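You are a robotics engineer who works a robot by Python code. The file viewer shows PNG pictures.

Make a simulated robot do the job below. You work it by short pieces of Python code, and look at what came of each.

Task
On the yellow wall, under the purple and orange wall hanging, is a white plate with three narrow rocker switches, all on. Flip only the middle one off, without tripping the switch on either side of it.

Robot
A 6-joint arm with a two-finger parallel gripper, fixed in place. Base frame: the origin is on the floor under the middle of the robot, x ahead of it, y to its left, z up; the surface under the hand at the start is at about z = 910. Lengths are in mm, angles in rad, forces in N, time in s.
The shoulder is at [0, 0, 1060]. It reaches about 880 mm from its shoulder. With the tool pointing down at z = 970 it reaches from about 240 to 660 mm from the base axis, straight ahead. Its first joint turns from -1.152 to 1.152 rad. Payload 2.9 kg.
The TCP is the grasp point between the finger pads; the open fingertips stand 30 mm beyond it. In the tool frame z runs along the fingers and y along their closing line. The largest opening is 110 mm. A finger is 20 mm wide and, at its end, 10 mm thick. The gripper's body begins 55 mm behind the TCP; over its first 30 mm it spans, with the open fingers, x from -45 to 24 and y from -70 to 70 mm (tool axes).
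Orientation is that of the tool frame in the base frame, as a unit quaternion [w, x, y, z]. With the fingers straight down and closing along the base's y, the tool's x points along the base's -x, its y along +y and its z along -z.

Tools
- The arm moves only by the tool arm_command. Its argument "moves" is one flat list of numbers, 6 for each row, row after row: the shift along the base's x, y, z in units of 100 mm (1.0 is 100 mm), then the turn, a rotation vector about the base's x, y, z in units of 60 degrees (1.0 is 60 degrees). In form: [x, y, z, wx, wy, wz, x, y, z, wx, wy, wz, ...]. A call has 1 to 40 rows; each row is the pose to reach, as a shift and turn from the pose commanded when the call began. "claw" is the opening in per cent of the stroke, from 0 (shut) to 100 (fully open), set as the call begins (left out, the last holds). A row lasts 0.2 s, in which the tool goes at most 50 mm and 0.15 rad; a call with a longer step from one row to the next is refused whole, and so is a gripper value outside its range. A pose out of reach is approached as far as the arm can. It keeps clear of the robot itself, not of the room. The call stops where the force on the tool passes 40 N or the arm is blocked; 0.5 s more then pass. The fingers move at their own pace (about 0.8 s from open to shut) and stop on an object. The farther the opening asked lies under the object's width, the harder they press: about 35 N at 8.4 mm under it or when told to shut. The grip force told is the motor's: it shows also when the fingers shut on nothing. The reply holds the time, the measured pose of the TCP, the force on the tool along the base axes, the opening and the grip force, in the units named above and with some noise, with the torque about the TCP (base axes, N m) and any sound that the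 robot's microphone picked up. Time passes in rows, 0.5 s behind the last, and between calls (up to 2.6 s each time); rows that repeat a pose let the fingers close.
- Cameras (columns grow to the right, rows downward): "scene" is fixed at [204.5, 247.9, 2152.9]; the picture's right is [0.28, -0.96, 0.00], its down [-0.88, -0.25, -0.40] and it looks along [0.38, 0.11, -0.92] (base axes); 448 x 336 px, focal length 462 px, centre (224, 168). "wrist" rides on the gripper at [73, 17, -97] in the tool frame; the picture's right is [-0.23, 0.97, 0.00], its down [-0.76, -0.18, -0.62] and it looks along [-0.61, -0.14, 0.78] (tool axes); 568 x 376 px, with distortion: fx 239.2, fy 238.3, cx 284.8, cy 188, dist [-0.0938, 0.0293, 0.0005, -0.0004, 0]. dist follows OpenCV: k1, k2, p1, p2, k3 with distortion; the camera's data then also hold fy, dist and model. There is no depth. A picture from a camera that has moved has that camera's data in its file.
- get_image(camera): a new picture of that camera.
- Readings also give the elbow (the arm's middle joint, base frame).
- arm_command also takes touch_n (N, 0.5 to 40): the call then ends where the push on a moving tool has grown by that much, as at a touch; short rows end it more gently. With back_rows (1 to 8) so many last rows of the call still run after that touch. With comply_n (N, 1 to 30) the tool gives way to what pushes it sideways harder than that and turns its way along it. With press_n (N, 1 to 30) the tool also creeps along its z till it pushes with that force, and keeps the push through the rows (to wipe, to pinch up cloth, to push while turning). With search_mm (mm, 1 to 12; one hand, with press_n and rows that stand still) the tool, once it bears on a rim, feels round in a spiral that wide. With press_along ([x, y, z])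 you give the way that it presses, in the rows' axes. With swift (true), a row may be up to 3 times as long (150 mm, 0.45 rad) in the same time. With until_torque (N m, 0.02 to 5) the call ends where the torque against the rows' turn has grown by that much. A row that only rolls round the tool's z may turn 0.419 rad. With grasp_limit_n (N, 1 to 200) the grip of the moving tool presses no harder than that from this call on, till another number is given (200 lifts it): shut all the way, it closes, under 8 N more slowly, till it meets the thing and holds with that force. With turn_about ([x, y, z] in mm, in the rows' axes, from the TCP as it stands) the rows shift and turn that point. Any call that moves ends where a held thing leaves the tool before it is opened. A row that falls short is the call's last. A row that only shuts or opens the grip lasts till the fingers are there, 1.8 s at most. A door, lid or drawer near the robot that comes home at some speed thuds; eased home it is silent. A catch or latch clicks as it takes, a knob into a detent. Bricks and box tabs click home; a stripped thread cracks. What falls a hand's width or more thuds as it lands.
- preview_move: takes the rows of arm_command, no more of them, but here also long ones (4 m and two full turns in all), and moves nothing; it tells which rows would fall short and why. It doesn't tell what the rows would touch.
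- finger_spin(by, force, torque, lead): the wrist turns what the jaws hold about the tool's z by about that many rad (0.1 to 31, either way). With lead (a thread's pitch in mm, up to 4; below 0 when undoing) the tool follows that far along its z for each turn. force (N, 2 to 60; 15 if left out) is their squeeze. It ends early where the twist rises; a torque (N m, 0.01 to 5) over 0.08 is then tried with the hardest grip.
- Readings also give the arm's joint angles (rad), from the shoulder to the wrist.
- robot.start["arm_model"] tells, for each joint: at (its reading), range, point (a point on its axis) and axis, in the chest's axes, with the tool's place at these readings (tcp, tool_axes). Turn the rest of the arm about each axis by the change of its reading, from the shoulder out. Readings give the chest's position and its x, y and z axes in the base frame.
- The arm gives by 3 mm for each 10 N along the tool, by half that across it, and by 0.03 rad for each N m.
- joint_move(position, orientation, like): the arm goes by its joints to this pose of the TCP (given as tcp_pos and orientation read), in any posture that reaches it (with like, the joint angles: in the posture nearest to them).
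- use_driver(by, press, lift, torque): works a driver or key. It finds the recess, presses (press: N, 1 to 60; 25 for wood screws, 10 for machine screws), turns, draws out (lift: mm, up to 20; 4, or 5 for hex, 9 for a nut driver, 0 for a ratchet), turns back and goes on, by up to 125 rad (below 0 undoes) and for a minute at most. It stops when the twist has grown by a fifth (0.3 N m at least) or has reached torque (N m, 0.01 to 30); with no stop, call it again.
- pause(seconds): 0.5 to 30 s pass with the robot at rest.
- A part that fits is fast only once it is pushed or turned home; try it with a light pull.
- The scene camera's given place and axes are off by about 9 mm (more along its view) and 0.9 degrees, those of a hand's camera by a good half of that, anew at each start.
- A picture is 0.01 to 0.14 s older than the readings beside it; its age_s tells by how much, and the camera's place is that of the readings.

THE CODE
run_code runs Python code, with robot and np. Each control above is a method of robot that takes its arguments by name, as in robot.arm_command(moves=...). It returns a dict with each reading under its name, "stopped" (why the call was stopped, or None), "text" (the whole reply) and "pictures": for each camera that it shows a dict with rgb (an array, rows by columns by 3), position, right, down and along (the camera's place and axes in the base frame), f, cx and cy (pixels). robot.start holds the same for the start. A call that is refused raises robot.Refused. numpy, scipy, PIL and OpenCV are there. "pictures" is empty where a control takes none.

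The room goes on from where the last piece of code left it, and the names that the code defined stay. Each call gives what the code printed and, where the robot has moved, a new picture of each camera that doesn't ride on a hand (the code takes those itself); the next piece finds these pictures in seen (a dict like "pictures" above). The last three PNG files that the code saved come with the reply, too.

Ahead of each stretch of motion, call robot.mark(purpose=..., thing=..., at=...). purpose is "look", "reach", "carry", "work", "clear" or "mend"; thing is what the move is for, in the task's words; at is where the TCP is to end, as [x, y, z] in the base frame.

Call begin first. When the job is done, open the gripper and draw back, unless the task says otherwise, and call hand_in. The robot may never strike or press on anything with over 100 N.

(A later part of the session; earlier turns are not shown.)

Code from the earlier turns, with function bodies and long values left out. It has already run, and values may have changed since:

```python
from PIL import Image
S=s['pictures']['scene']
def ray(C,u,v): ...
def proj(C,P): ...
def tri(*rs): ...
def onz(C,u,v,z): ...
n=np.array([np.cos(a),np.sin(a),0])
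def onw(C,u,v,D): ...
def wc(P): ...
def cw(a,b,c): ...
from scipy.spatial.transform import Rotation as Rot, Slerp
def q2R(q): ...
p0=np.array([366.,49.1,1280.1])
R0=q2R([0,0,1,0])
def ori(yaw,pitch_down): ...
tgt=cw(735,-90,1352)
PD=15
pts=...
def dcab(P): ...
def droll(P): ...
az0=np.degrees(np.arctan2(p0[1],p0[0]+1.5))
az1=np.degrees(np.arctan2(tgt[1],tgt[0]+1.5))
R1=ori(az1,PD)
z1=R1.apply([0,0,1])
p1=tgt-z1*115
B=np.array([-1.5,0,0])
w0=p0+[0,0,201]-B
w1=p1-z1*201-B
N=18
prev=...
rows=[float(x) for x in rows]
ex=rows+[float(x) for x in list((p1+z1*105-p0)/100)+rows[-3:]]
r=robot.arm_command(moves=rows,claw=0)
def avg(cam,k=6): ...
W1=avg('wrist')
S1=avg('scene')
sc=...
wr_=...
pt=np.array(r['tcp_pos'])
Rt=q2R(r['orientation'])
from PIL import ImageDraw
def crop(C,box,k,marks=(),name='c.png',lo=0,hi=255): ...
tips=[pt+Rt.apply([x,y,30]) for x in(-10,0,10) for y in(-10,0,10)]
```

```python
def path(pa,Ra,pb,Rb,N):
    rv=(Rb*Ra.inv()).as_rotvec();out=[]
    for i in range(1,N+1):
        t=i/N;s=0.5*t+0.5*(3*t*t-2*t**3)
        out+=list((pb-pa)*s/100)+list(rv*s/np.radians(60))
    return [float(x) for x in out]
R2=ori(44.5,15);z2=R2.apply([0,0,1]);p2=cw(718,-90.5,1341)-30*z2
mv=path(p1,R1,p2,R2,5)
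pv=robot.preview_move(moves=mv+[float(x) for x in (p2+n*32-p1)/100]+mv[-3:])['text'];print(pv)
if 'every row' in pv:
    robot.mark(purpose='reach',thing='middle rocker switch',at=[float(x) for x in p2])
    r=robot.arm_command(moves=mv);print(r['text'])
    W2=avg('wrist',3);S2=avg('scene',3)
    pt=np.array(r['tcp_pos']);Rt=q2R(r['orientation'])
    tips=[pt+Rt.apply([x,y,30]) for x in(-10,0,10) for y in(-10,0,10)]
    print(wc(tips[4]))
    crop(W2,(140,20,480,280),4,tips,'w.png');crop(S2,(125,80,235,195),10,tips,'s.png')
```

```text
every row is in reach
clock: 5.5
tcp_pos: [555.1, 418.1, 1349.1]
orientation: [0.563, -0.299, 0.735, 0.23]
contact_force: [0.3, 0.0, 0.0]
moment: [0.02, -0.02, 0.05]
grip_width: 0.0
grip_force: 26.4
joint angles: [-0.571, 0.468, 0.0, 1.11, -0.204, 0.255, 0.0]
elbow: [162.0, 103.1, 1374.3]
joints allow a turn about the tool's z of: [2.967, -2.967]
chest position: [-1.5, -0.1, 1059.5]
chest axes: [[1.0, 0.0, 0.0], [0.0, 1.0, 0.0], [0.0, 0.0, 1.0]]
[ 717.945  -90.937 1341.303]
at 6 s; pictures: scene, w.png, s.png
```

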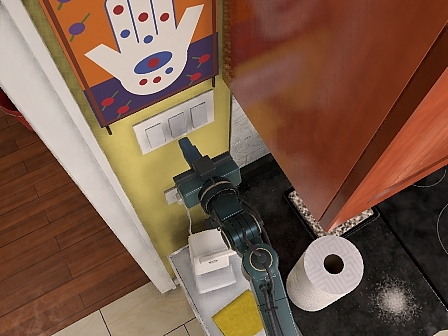

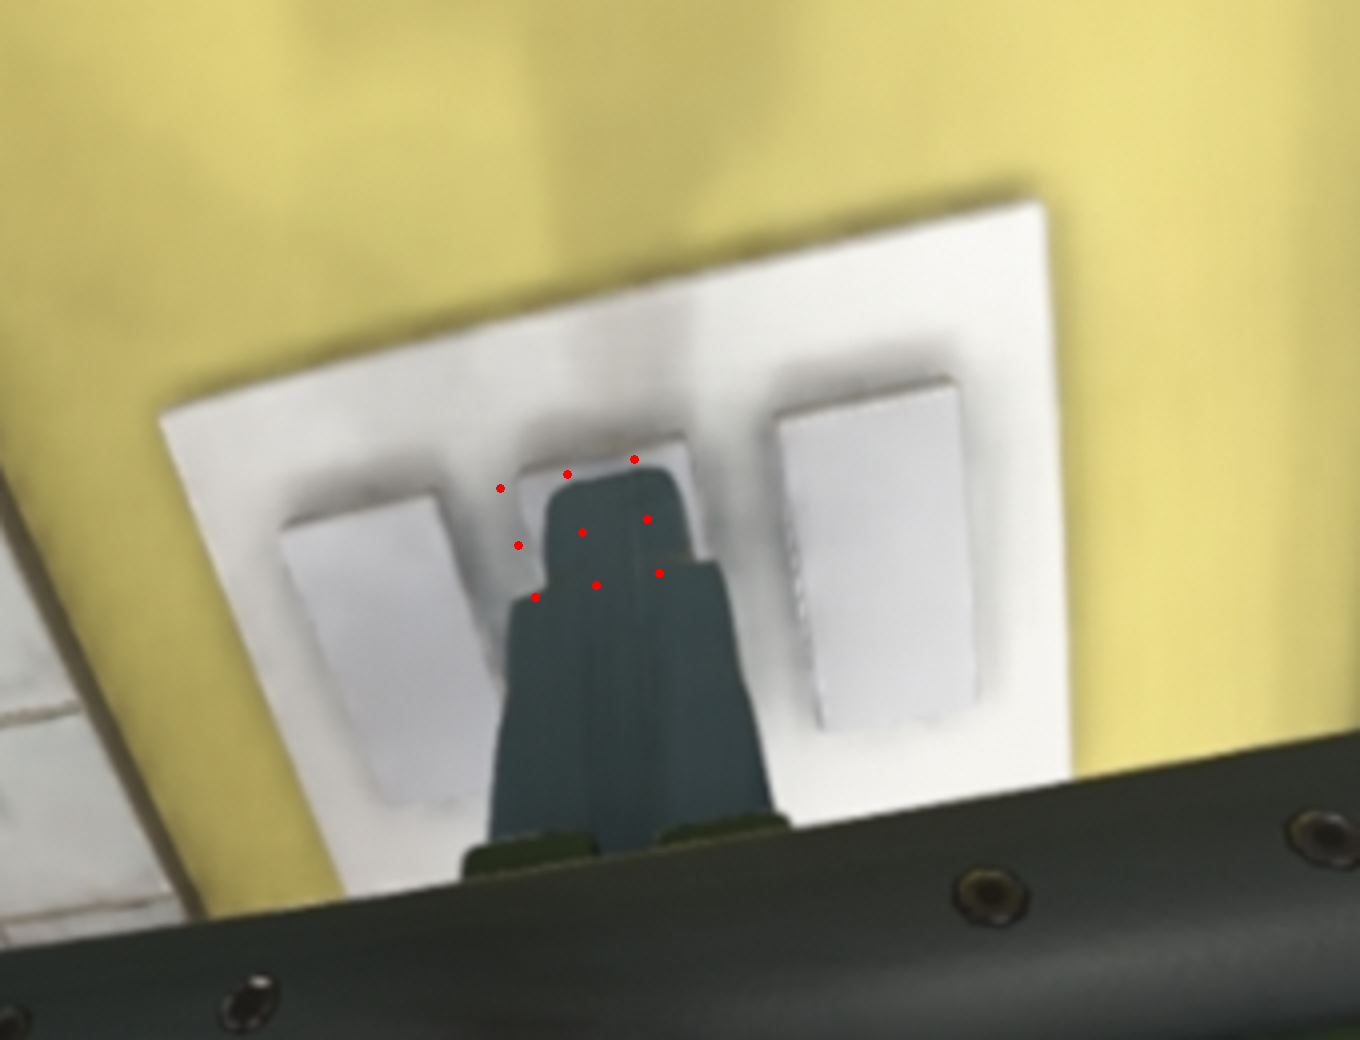

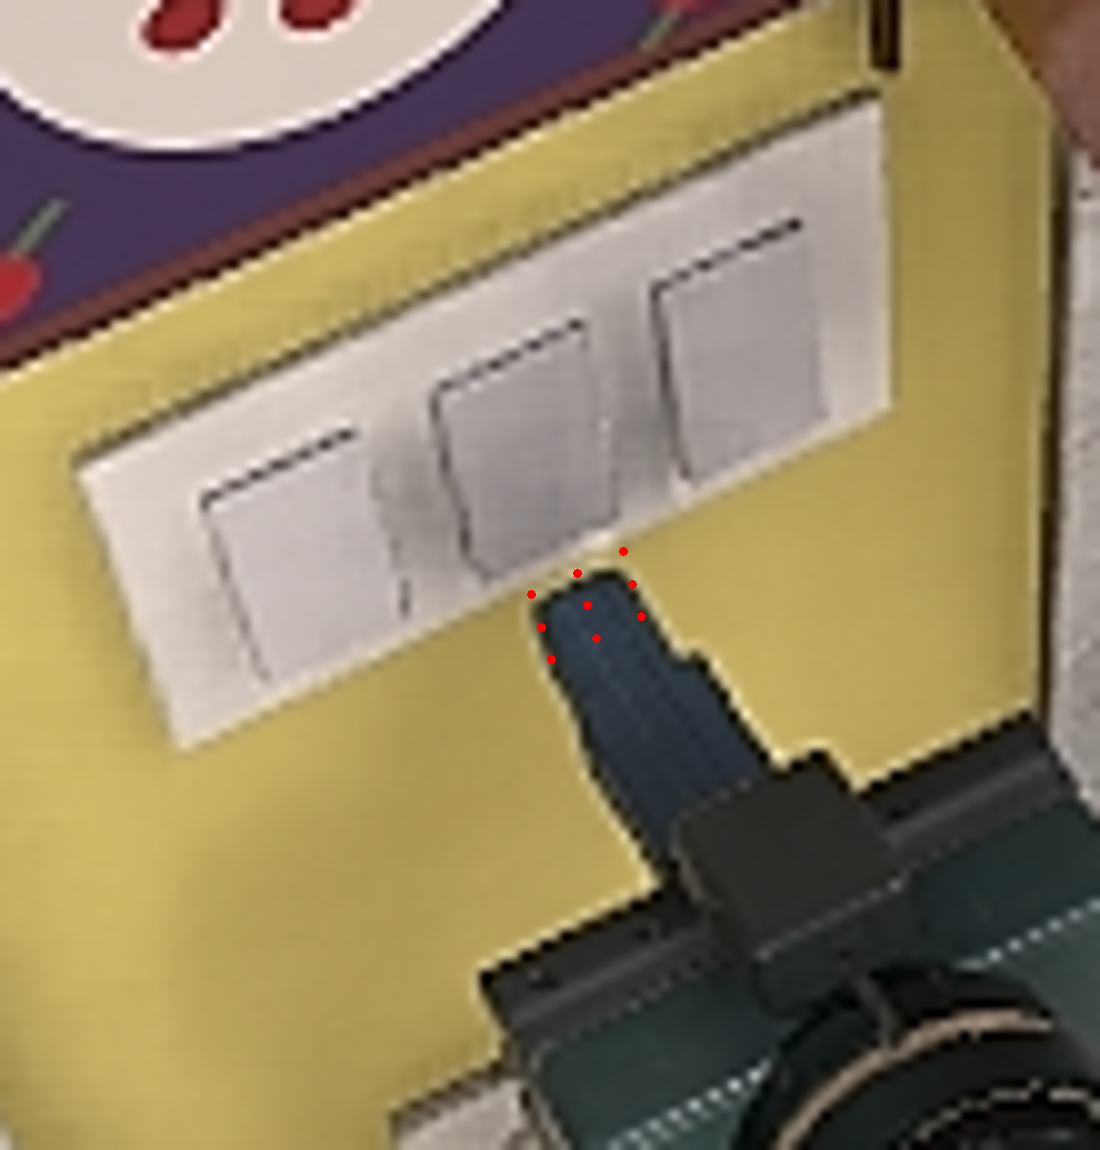

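```python
from scipy.optimize import least_squares
f1=lambda u,v:(190+u/5-.5,20+v/5-.5); f2=lambda u,v:(140+u/4-.5,20+v/4-.5); fs=lambda u,v:(125+u/10-.5,80+v/10-.5)
obs={'pbl':[(1,f1(911,48)),(2,f2(1044,198)),(0,fs(180,752))],'pbr':[(1,f1(58,293)),(2,f2(159,413)),(0,fs(893,407))],
'ptl':[(1,f1(972,698)),(0,fs(78,472))],'ptr':[(1,f1(231,811)),(0,fs(880,103))],
'mbl':[(1,f1(553,304)),(2,f2(684,440)),(0,fs(476,582))],'mbr':[(1,f1(388,346)),(2,f2(518,476)),(0,fs(616,514))],
'lbl':[(1,f1(817,240)),(2,f2(956,379))],'lbr':[(1,f1(641,283)),(2,f2(778,419))],
'rbl':[(1,f1(311,363)),(2,f2(435,494))],'rbr':[(1,f1(168,402)),(2,f2(280,530))],
'ltr':[(1,f1(706,624)),(2,f2(824,731)),(0,fs(356,436))],'ltl':[(1,f1(859,602)),(2,f2(977,706)),(0,fs(203,503))]}
for k,o in obs.items():
    d=dict(o)
    if 1 in d and 2 in d:
        P,e=tri(ray(W1,*d[1]),ray(W2,*d[2]));print(k,wc(P),e)
def pert(C,x):
    M=np.array([C['right'],C['down'],C['along']]).T;M2=M@Rot.from_rotvec(x[3:6]).as_matrix()
    D={k:v for k,v in C.items() if k!='rgb'};D['position']=C['position']+M@x[:3];D['right'],D['down'],D['along']=M2.T;return D
keys=list(obs);cams=[S,W1,W2]
X0=[tri(*[ray(cams[c],*uv) for c,uv in obs[k]])[0] for k in keys]
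def res(x):
    cs=[pert(S,x[:6]),pert(W1,x[6:12]),pert(W2,x[6:12])];h=x[12];P=x[13:].reshape(-1,3)
    e=list(x[:3]/8)+list(x[3:6]/.012)+list(x[6:9]/4)+list(x[9:12]/.007)+[(h-7)/2]
    for k,p in zip(keys,P):
        for c,uv in obs[k]: e+=list((proj(cs[c],p)-uv)/.5)
    e+=list((proj(cs[2],pt+Rt.apply([h,0,30]))-f2(611,474))/1.)
    e+=list((proj(cs[0],pt+Rt.apply([-h,0,30]))-fs(577,583))/.6)
    return np.array(e)
sol=least_squares(res,np.r_[np.zeros(12),7,np.ravel(X0)],x_scale='jac');print(sol.cost,sol.x[:13])
for k,p in zip(keys,sol.x[13:].reshape(-1,3)):print(k,wc(p))
```

```text
pbl [ 750.011   -8.359 1309.2  ] [0.0, 0.0]
pbr [ 753.168 -168.654 1310.824] [0.3, 0.3]
mbl [ 745.525  -73.263 1335.74 ] [0.1, 0.1]
mbr [ 743.962 -103.43  1335.866] [0.5, 0.5]
lbl [ 744.202  -27.086 1334.84 ] [0.4, 0.4]
lbr [ 744.507  -57.194 1335.482] [0.3, 0.3]
rbl [ 743.187 -118.431 1335.603] [0.3, 0.3]
rbr [ 744.348 -148.928 1336.024] [0.1, 0.1]
ltr [ 749.44   -56.234 1399.134] [0.0, 0.0]
ltl [ 747.869  -26.819 1398.97 ] [0.6, 0.6]
9.062591384500244 [-2.898  0.917  5.449  0.004  0.004 -0.003 -5.402  1.857 -6.379 -0.002 -0.004  0.002  8.886]
pbl [ 745.889  -12.504 1307.606]
pbr [ 747.255 -174.387 1308.885]
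ptl [ 746.561  -12.092 1422.511]
ptr [ 747.183 -173.768 1423.296]
mbl [ 738.797  -78.277 1334.104]
mbr [ 738.784 -108.763 1334.29 ]
lbl [ 739.602  -31.584 1333.477]
lbr [ 739.646  -62.105 1334.053]
rbl [ 737.234 -123.797 1333.931]
rbr [ 737.772 -154.321 1334.233]
ltr [ 743.597  -61.483 1398.111]
ltl [ 743.639  -31.395 1398.613]
at 6 s; pictures: none, as the robot has not moved
```

```python
ds=[3,7,11,14]+list(np.arange(15.25,31,1.25))
mv=[]
for d in ds:
    s=min(1,d/11); mv+=list(cw(d,-2.3*s,-4*s)/100)+[0,0,0]
mv=[float(x) for x in mv]
robot.mark(purpose='work',thing='middle rocker switch',at=[float(x) for x in p2+cw(23,-2.3,-4)])
r=robot.arm_command(moves=mv,touch_n=7);print(r['text'])
W3=avg('wrist',2);S3=avg('scene',2)
pt3=np.array(r['tcp_pos']);Rt3=q2R(r['orientation']);print(wc(pt3+Rt3.apply([0,0,30])))
crop(W3,(120,20,480,280),4,(),'w.png');crop(S3,(125,80,235,195),10,(),'s.png')
```

```text
clock: 8.3
tcp_pos: [570.4, 428.9, 1345.0]
orientation: [0.563, -0.299, 0.735, 0.23]
contact_force: [-0.2, 0.0, -0.1]
moment: [0.02, 0.0, 0.02]
grip_width: 0.0
grip_force: 26.4
joint angles: [-0.576, 0.534, 0.0, 1.014, -0.201, 0.284, 0.007]
elbow: [177.6, 115.7, 1360.2]
joints allow a turn about the tool's z of: [2.967, -2.967]
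chest position: [-1.5, -0.1, 1059.5]
chest axes: [[1.0, 0.0, 0.0], [0.0, 1.0, 0.0], [0.0, 0.0, 1.0]]
heard: click
stopped in row 11: the force on the tool changed by as much as was asked; the commanded pose now lies on the row's line, as far along as the tool got
[ 736.427  -93.957 1337.203]
at 8 s; pictures: scene, w.png, s.png
```

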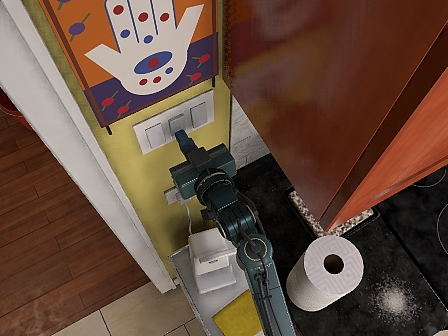

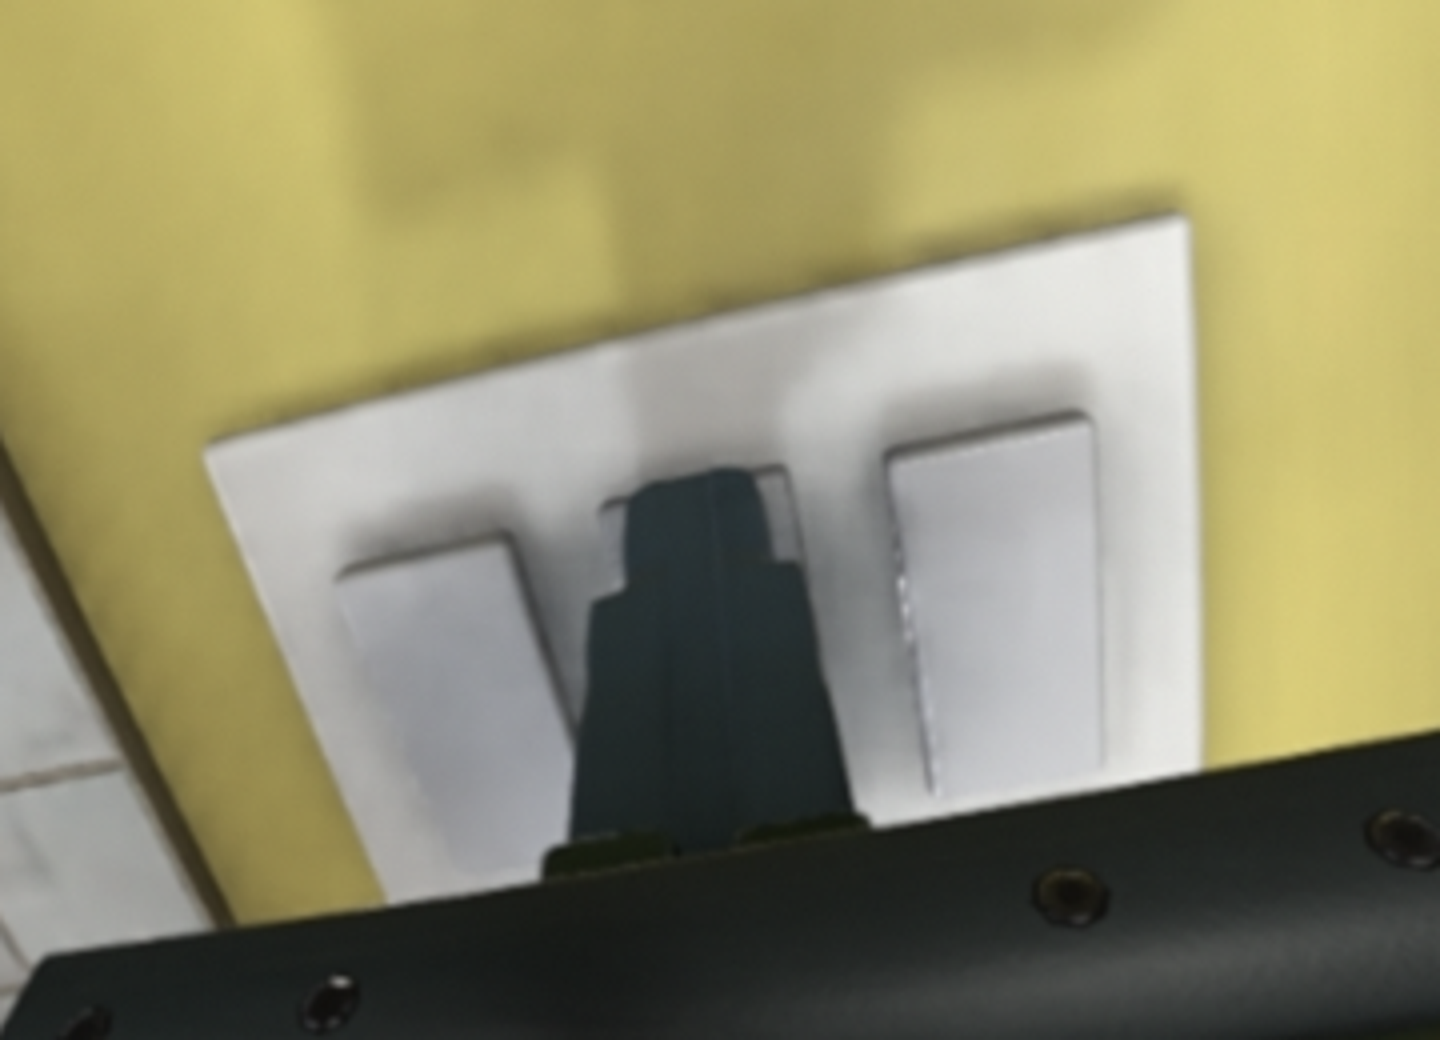

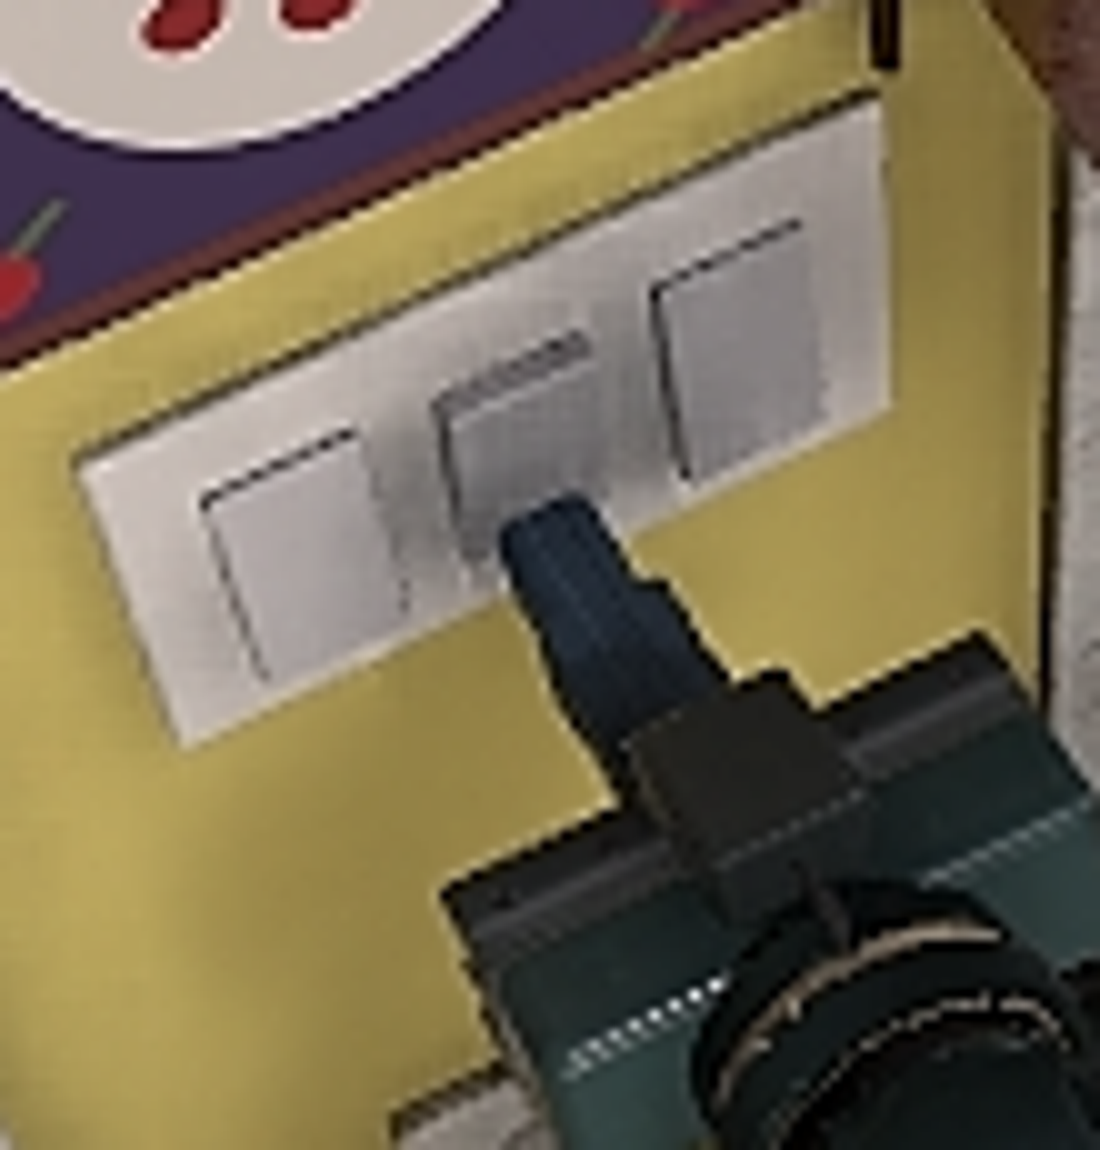

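```python
pe=pt3+cw(-120,14,10)
robot.mark(purpose='clear',thing='middle rocker switch',at=[float(x) for x in pe])
mv=[float(x) for d in (-10,-25) for x in list(cw(d,0,0)/100)+[0,0,0]]
r=robot.arm_command(moves=mv);print(r['stopped'],r['tcp_pos'],'heard' in r['text'])
if r['stopped'] is None:
    r=robot.arm_command(moves=path(pt3+cw(-25,0,0),R2,pe,R2,5),claw=100);print(r['text'])
W4=avg('wrist',3);S4=avg('scene',3)
crop(W4,(160,20,430,260),5,(),'w.png');crop(S4,(125,80,235,195),10,(),'s.png');crop(S4,(0,0,448,336),3,(),'s2.png')
```

```text
None [552.6, 412.9, 1345.6] False
clock: 10.5
tcp_pos: [477.2, 353.7, 1357.1]
orientation: [0.563, -0.298, 0.736, 0.232]
contact_force: [-0.3, -0.3, 0.5]
moment: [0.0, 0.0, -0.03]
grip_width: 109.9
grip_force: 0.0
joint angles: [-0.543, 0.168, 0.0, 1.525, -0.227, 0.143, -0.023]
elbow: [77.5, 45.8, 1417.2]
joints allow a turn about the tool's z of: [2.967, -2.967]
chest position: [-1.5, -0.1, 1059.5]
chest axes: [[1.0, 0.0, 0.0], [0.0, 1.0, 0.0], [0.0, 0.0, 1.0]]
at 11 s; pictures: scene, w.png, s.png, s2.png
```

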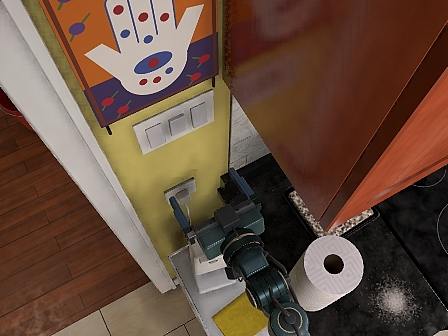

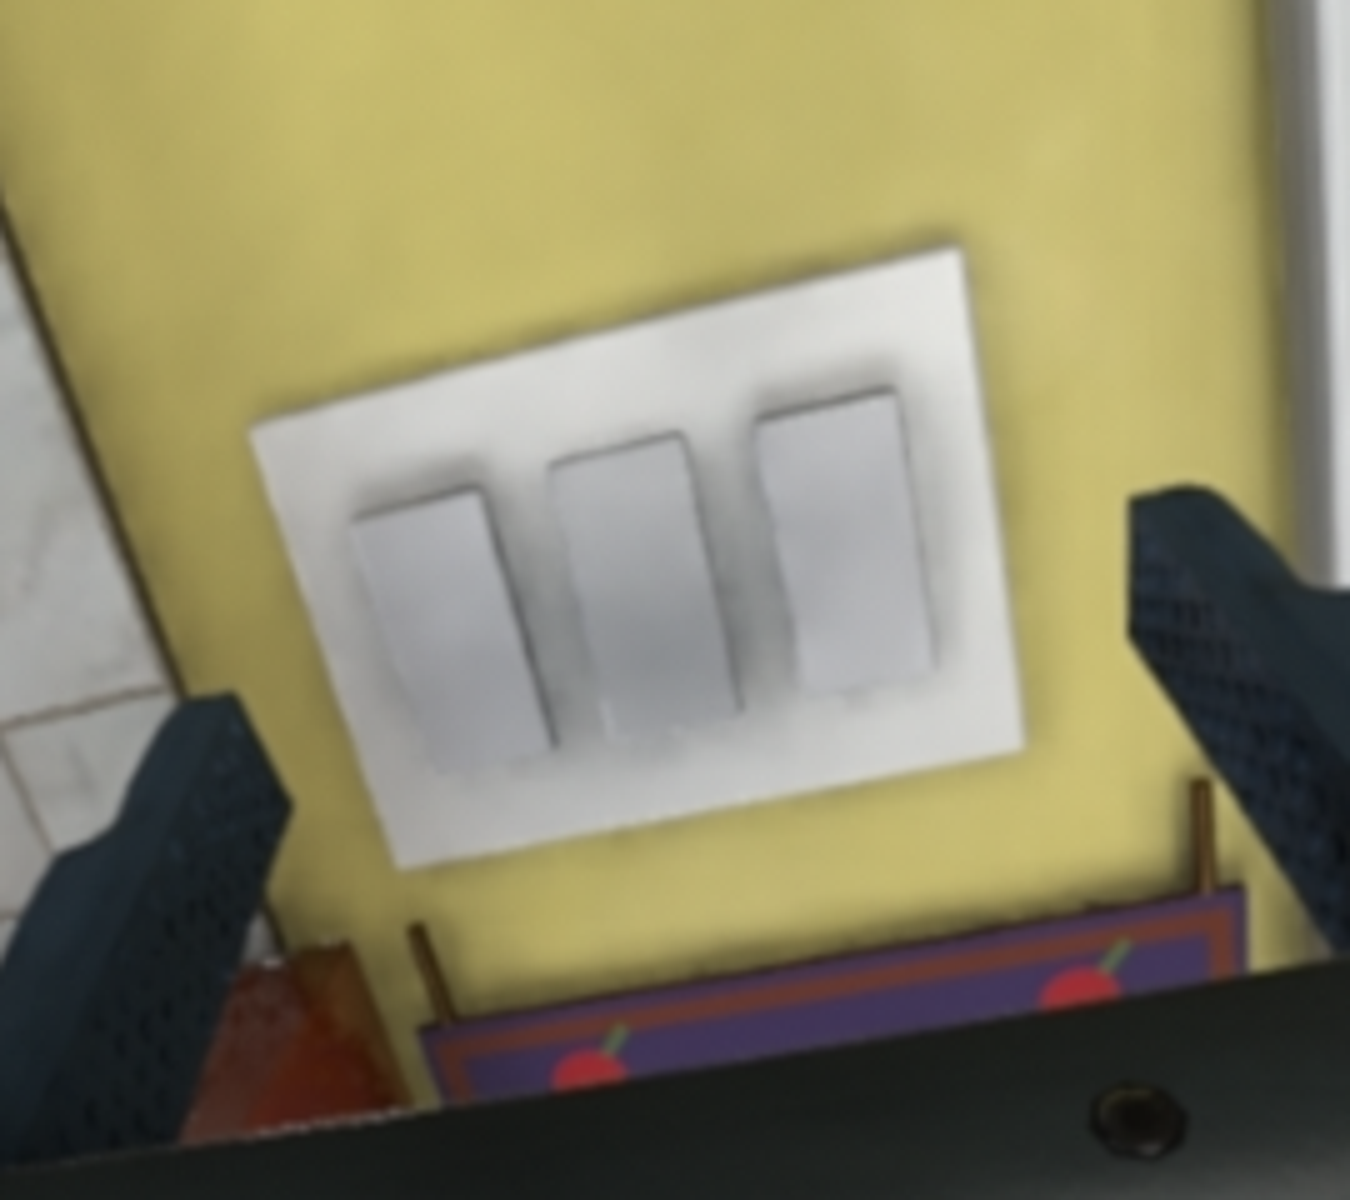

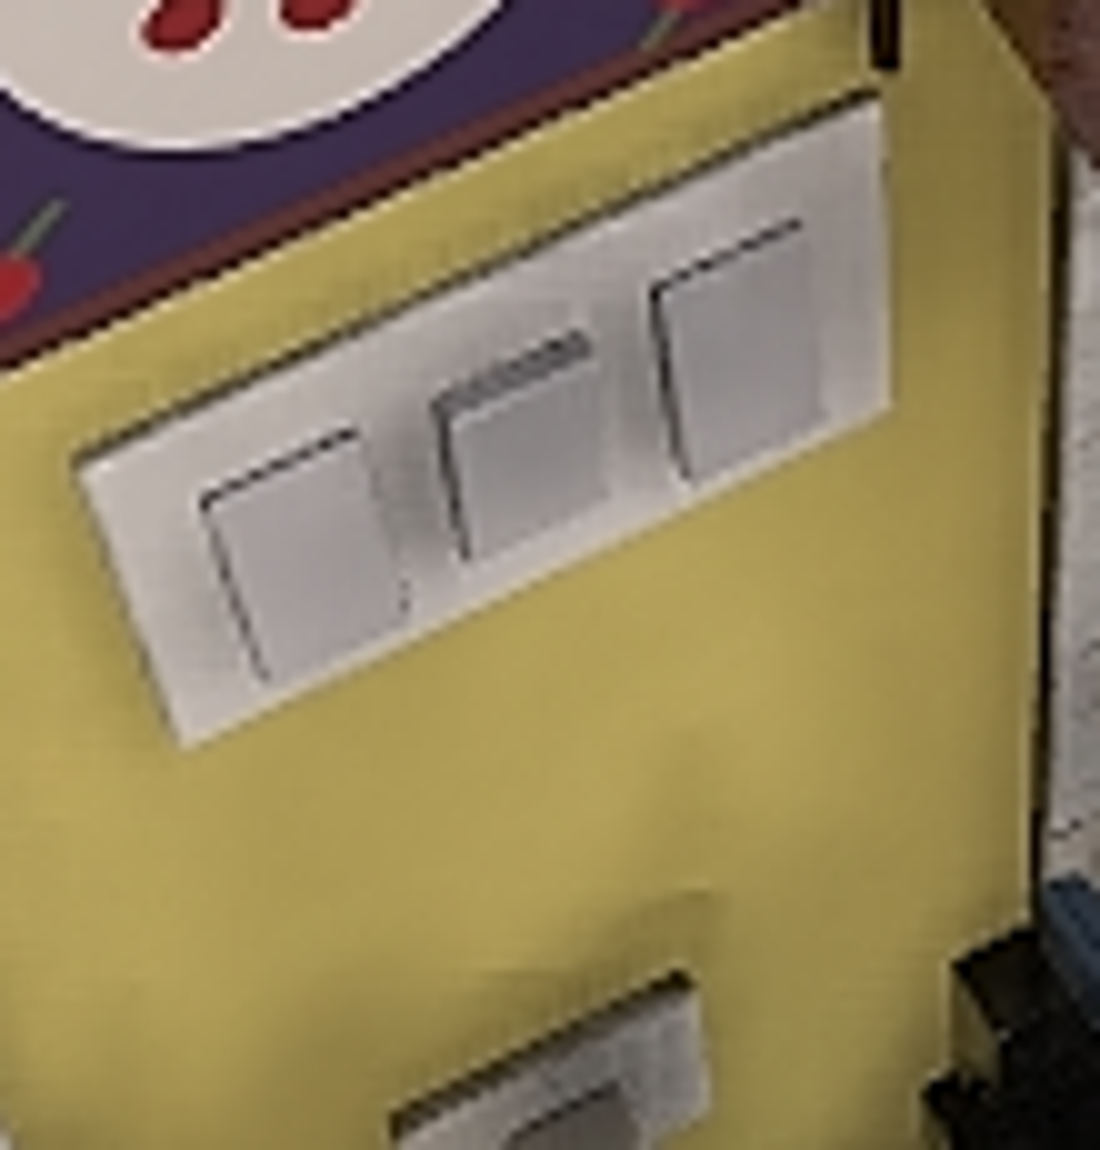

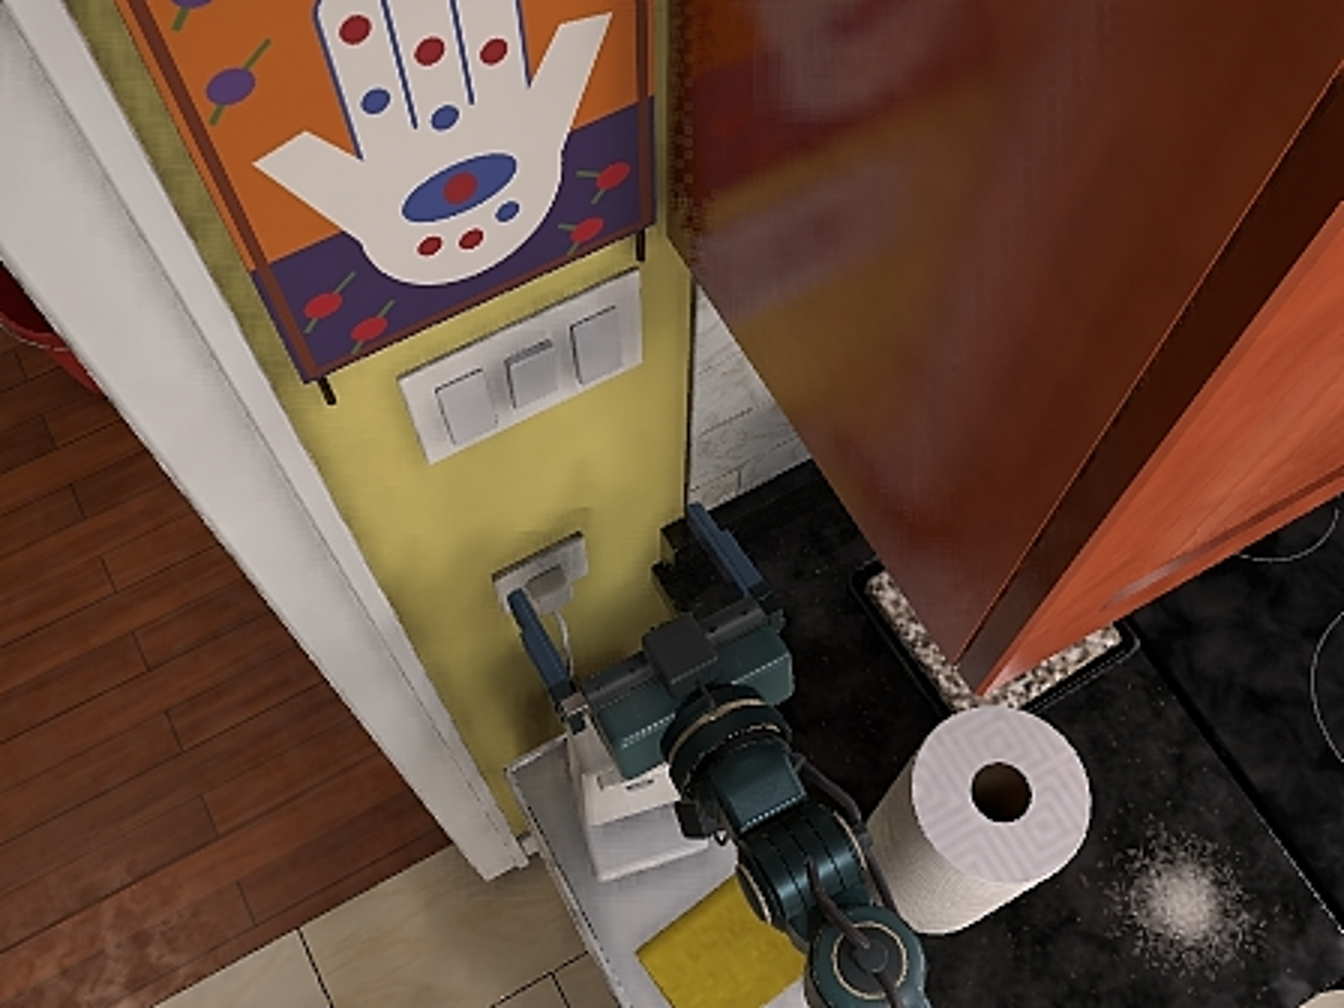

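Request:
hand_in()

```text
Handed in.
```

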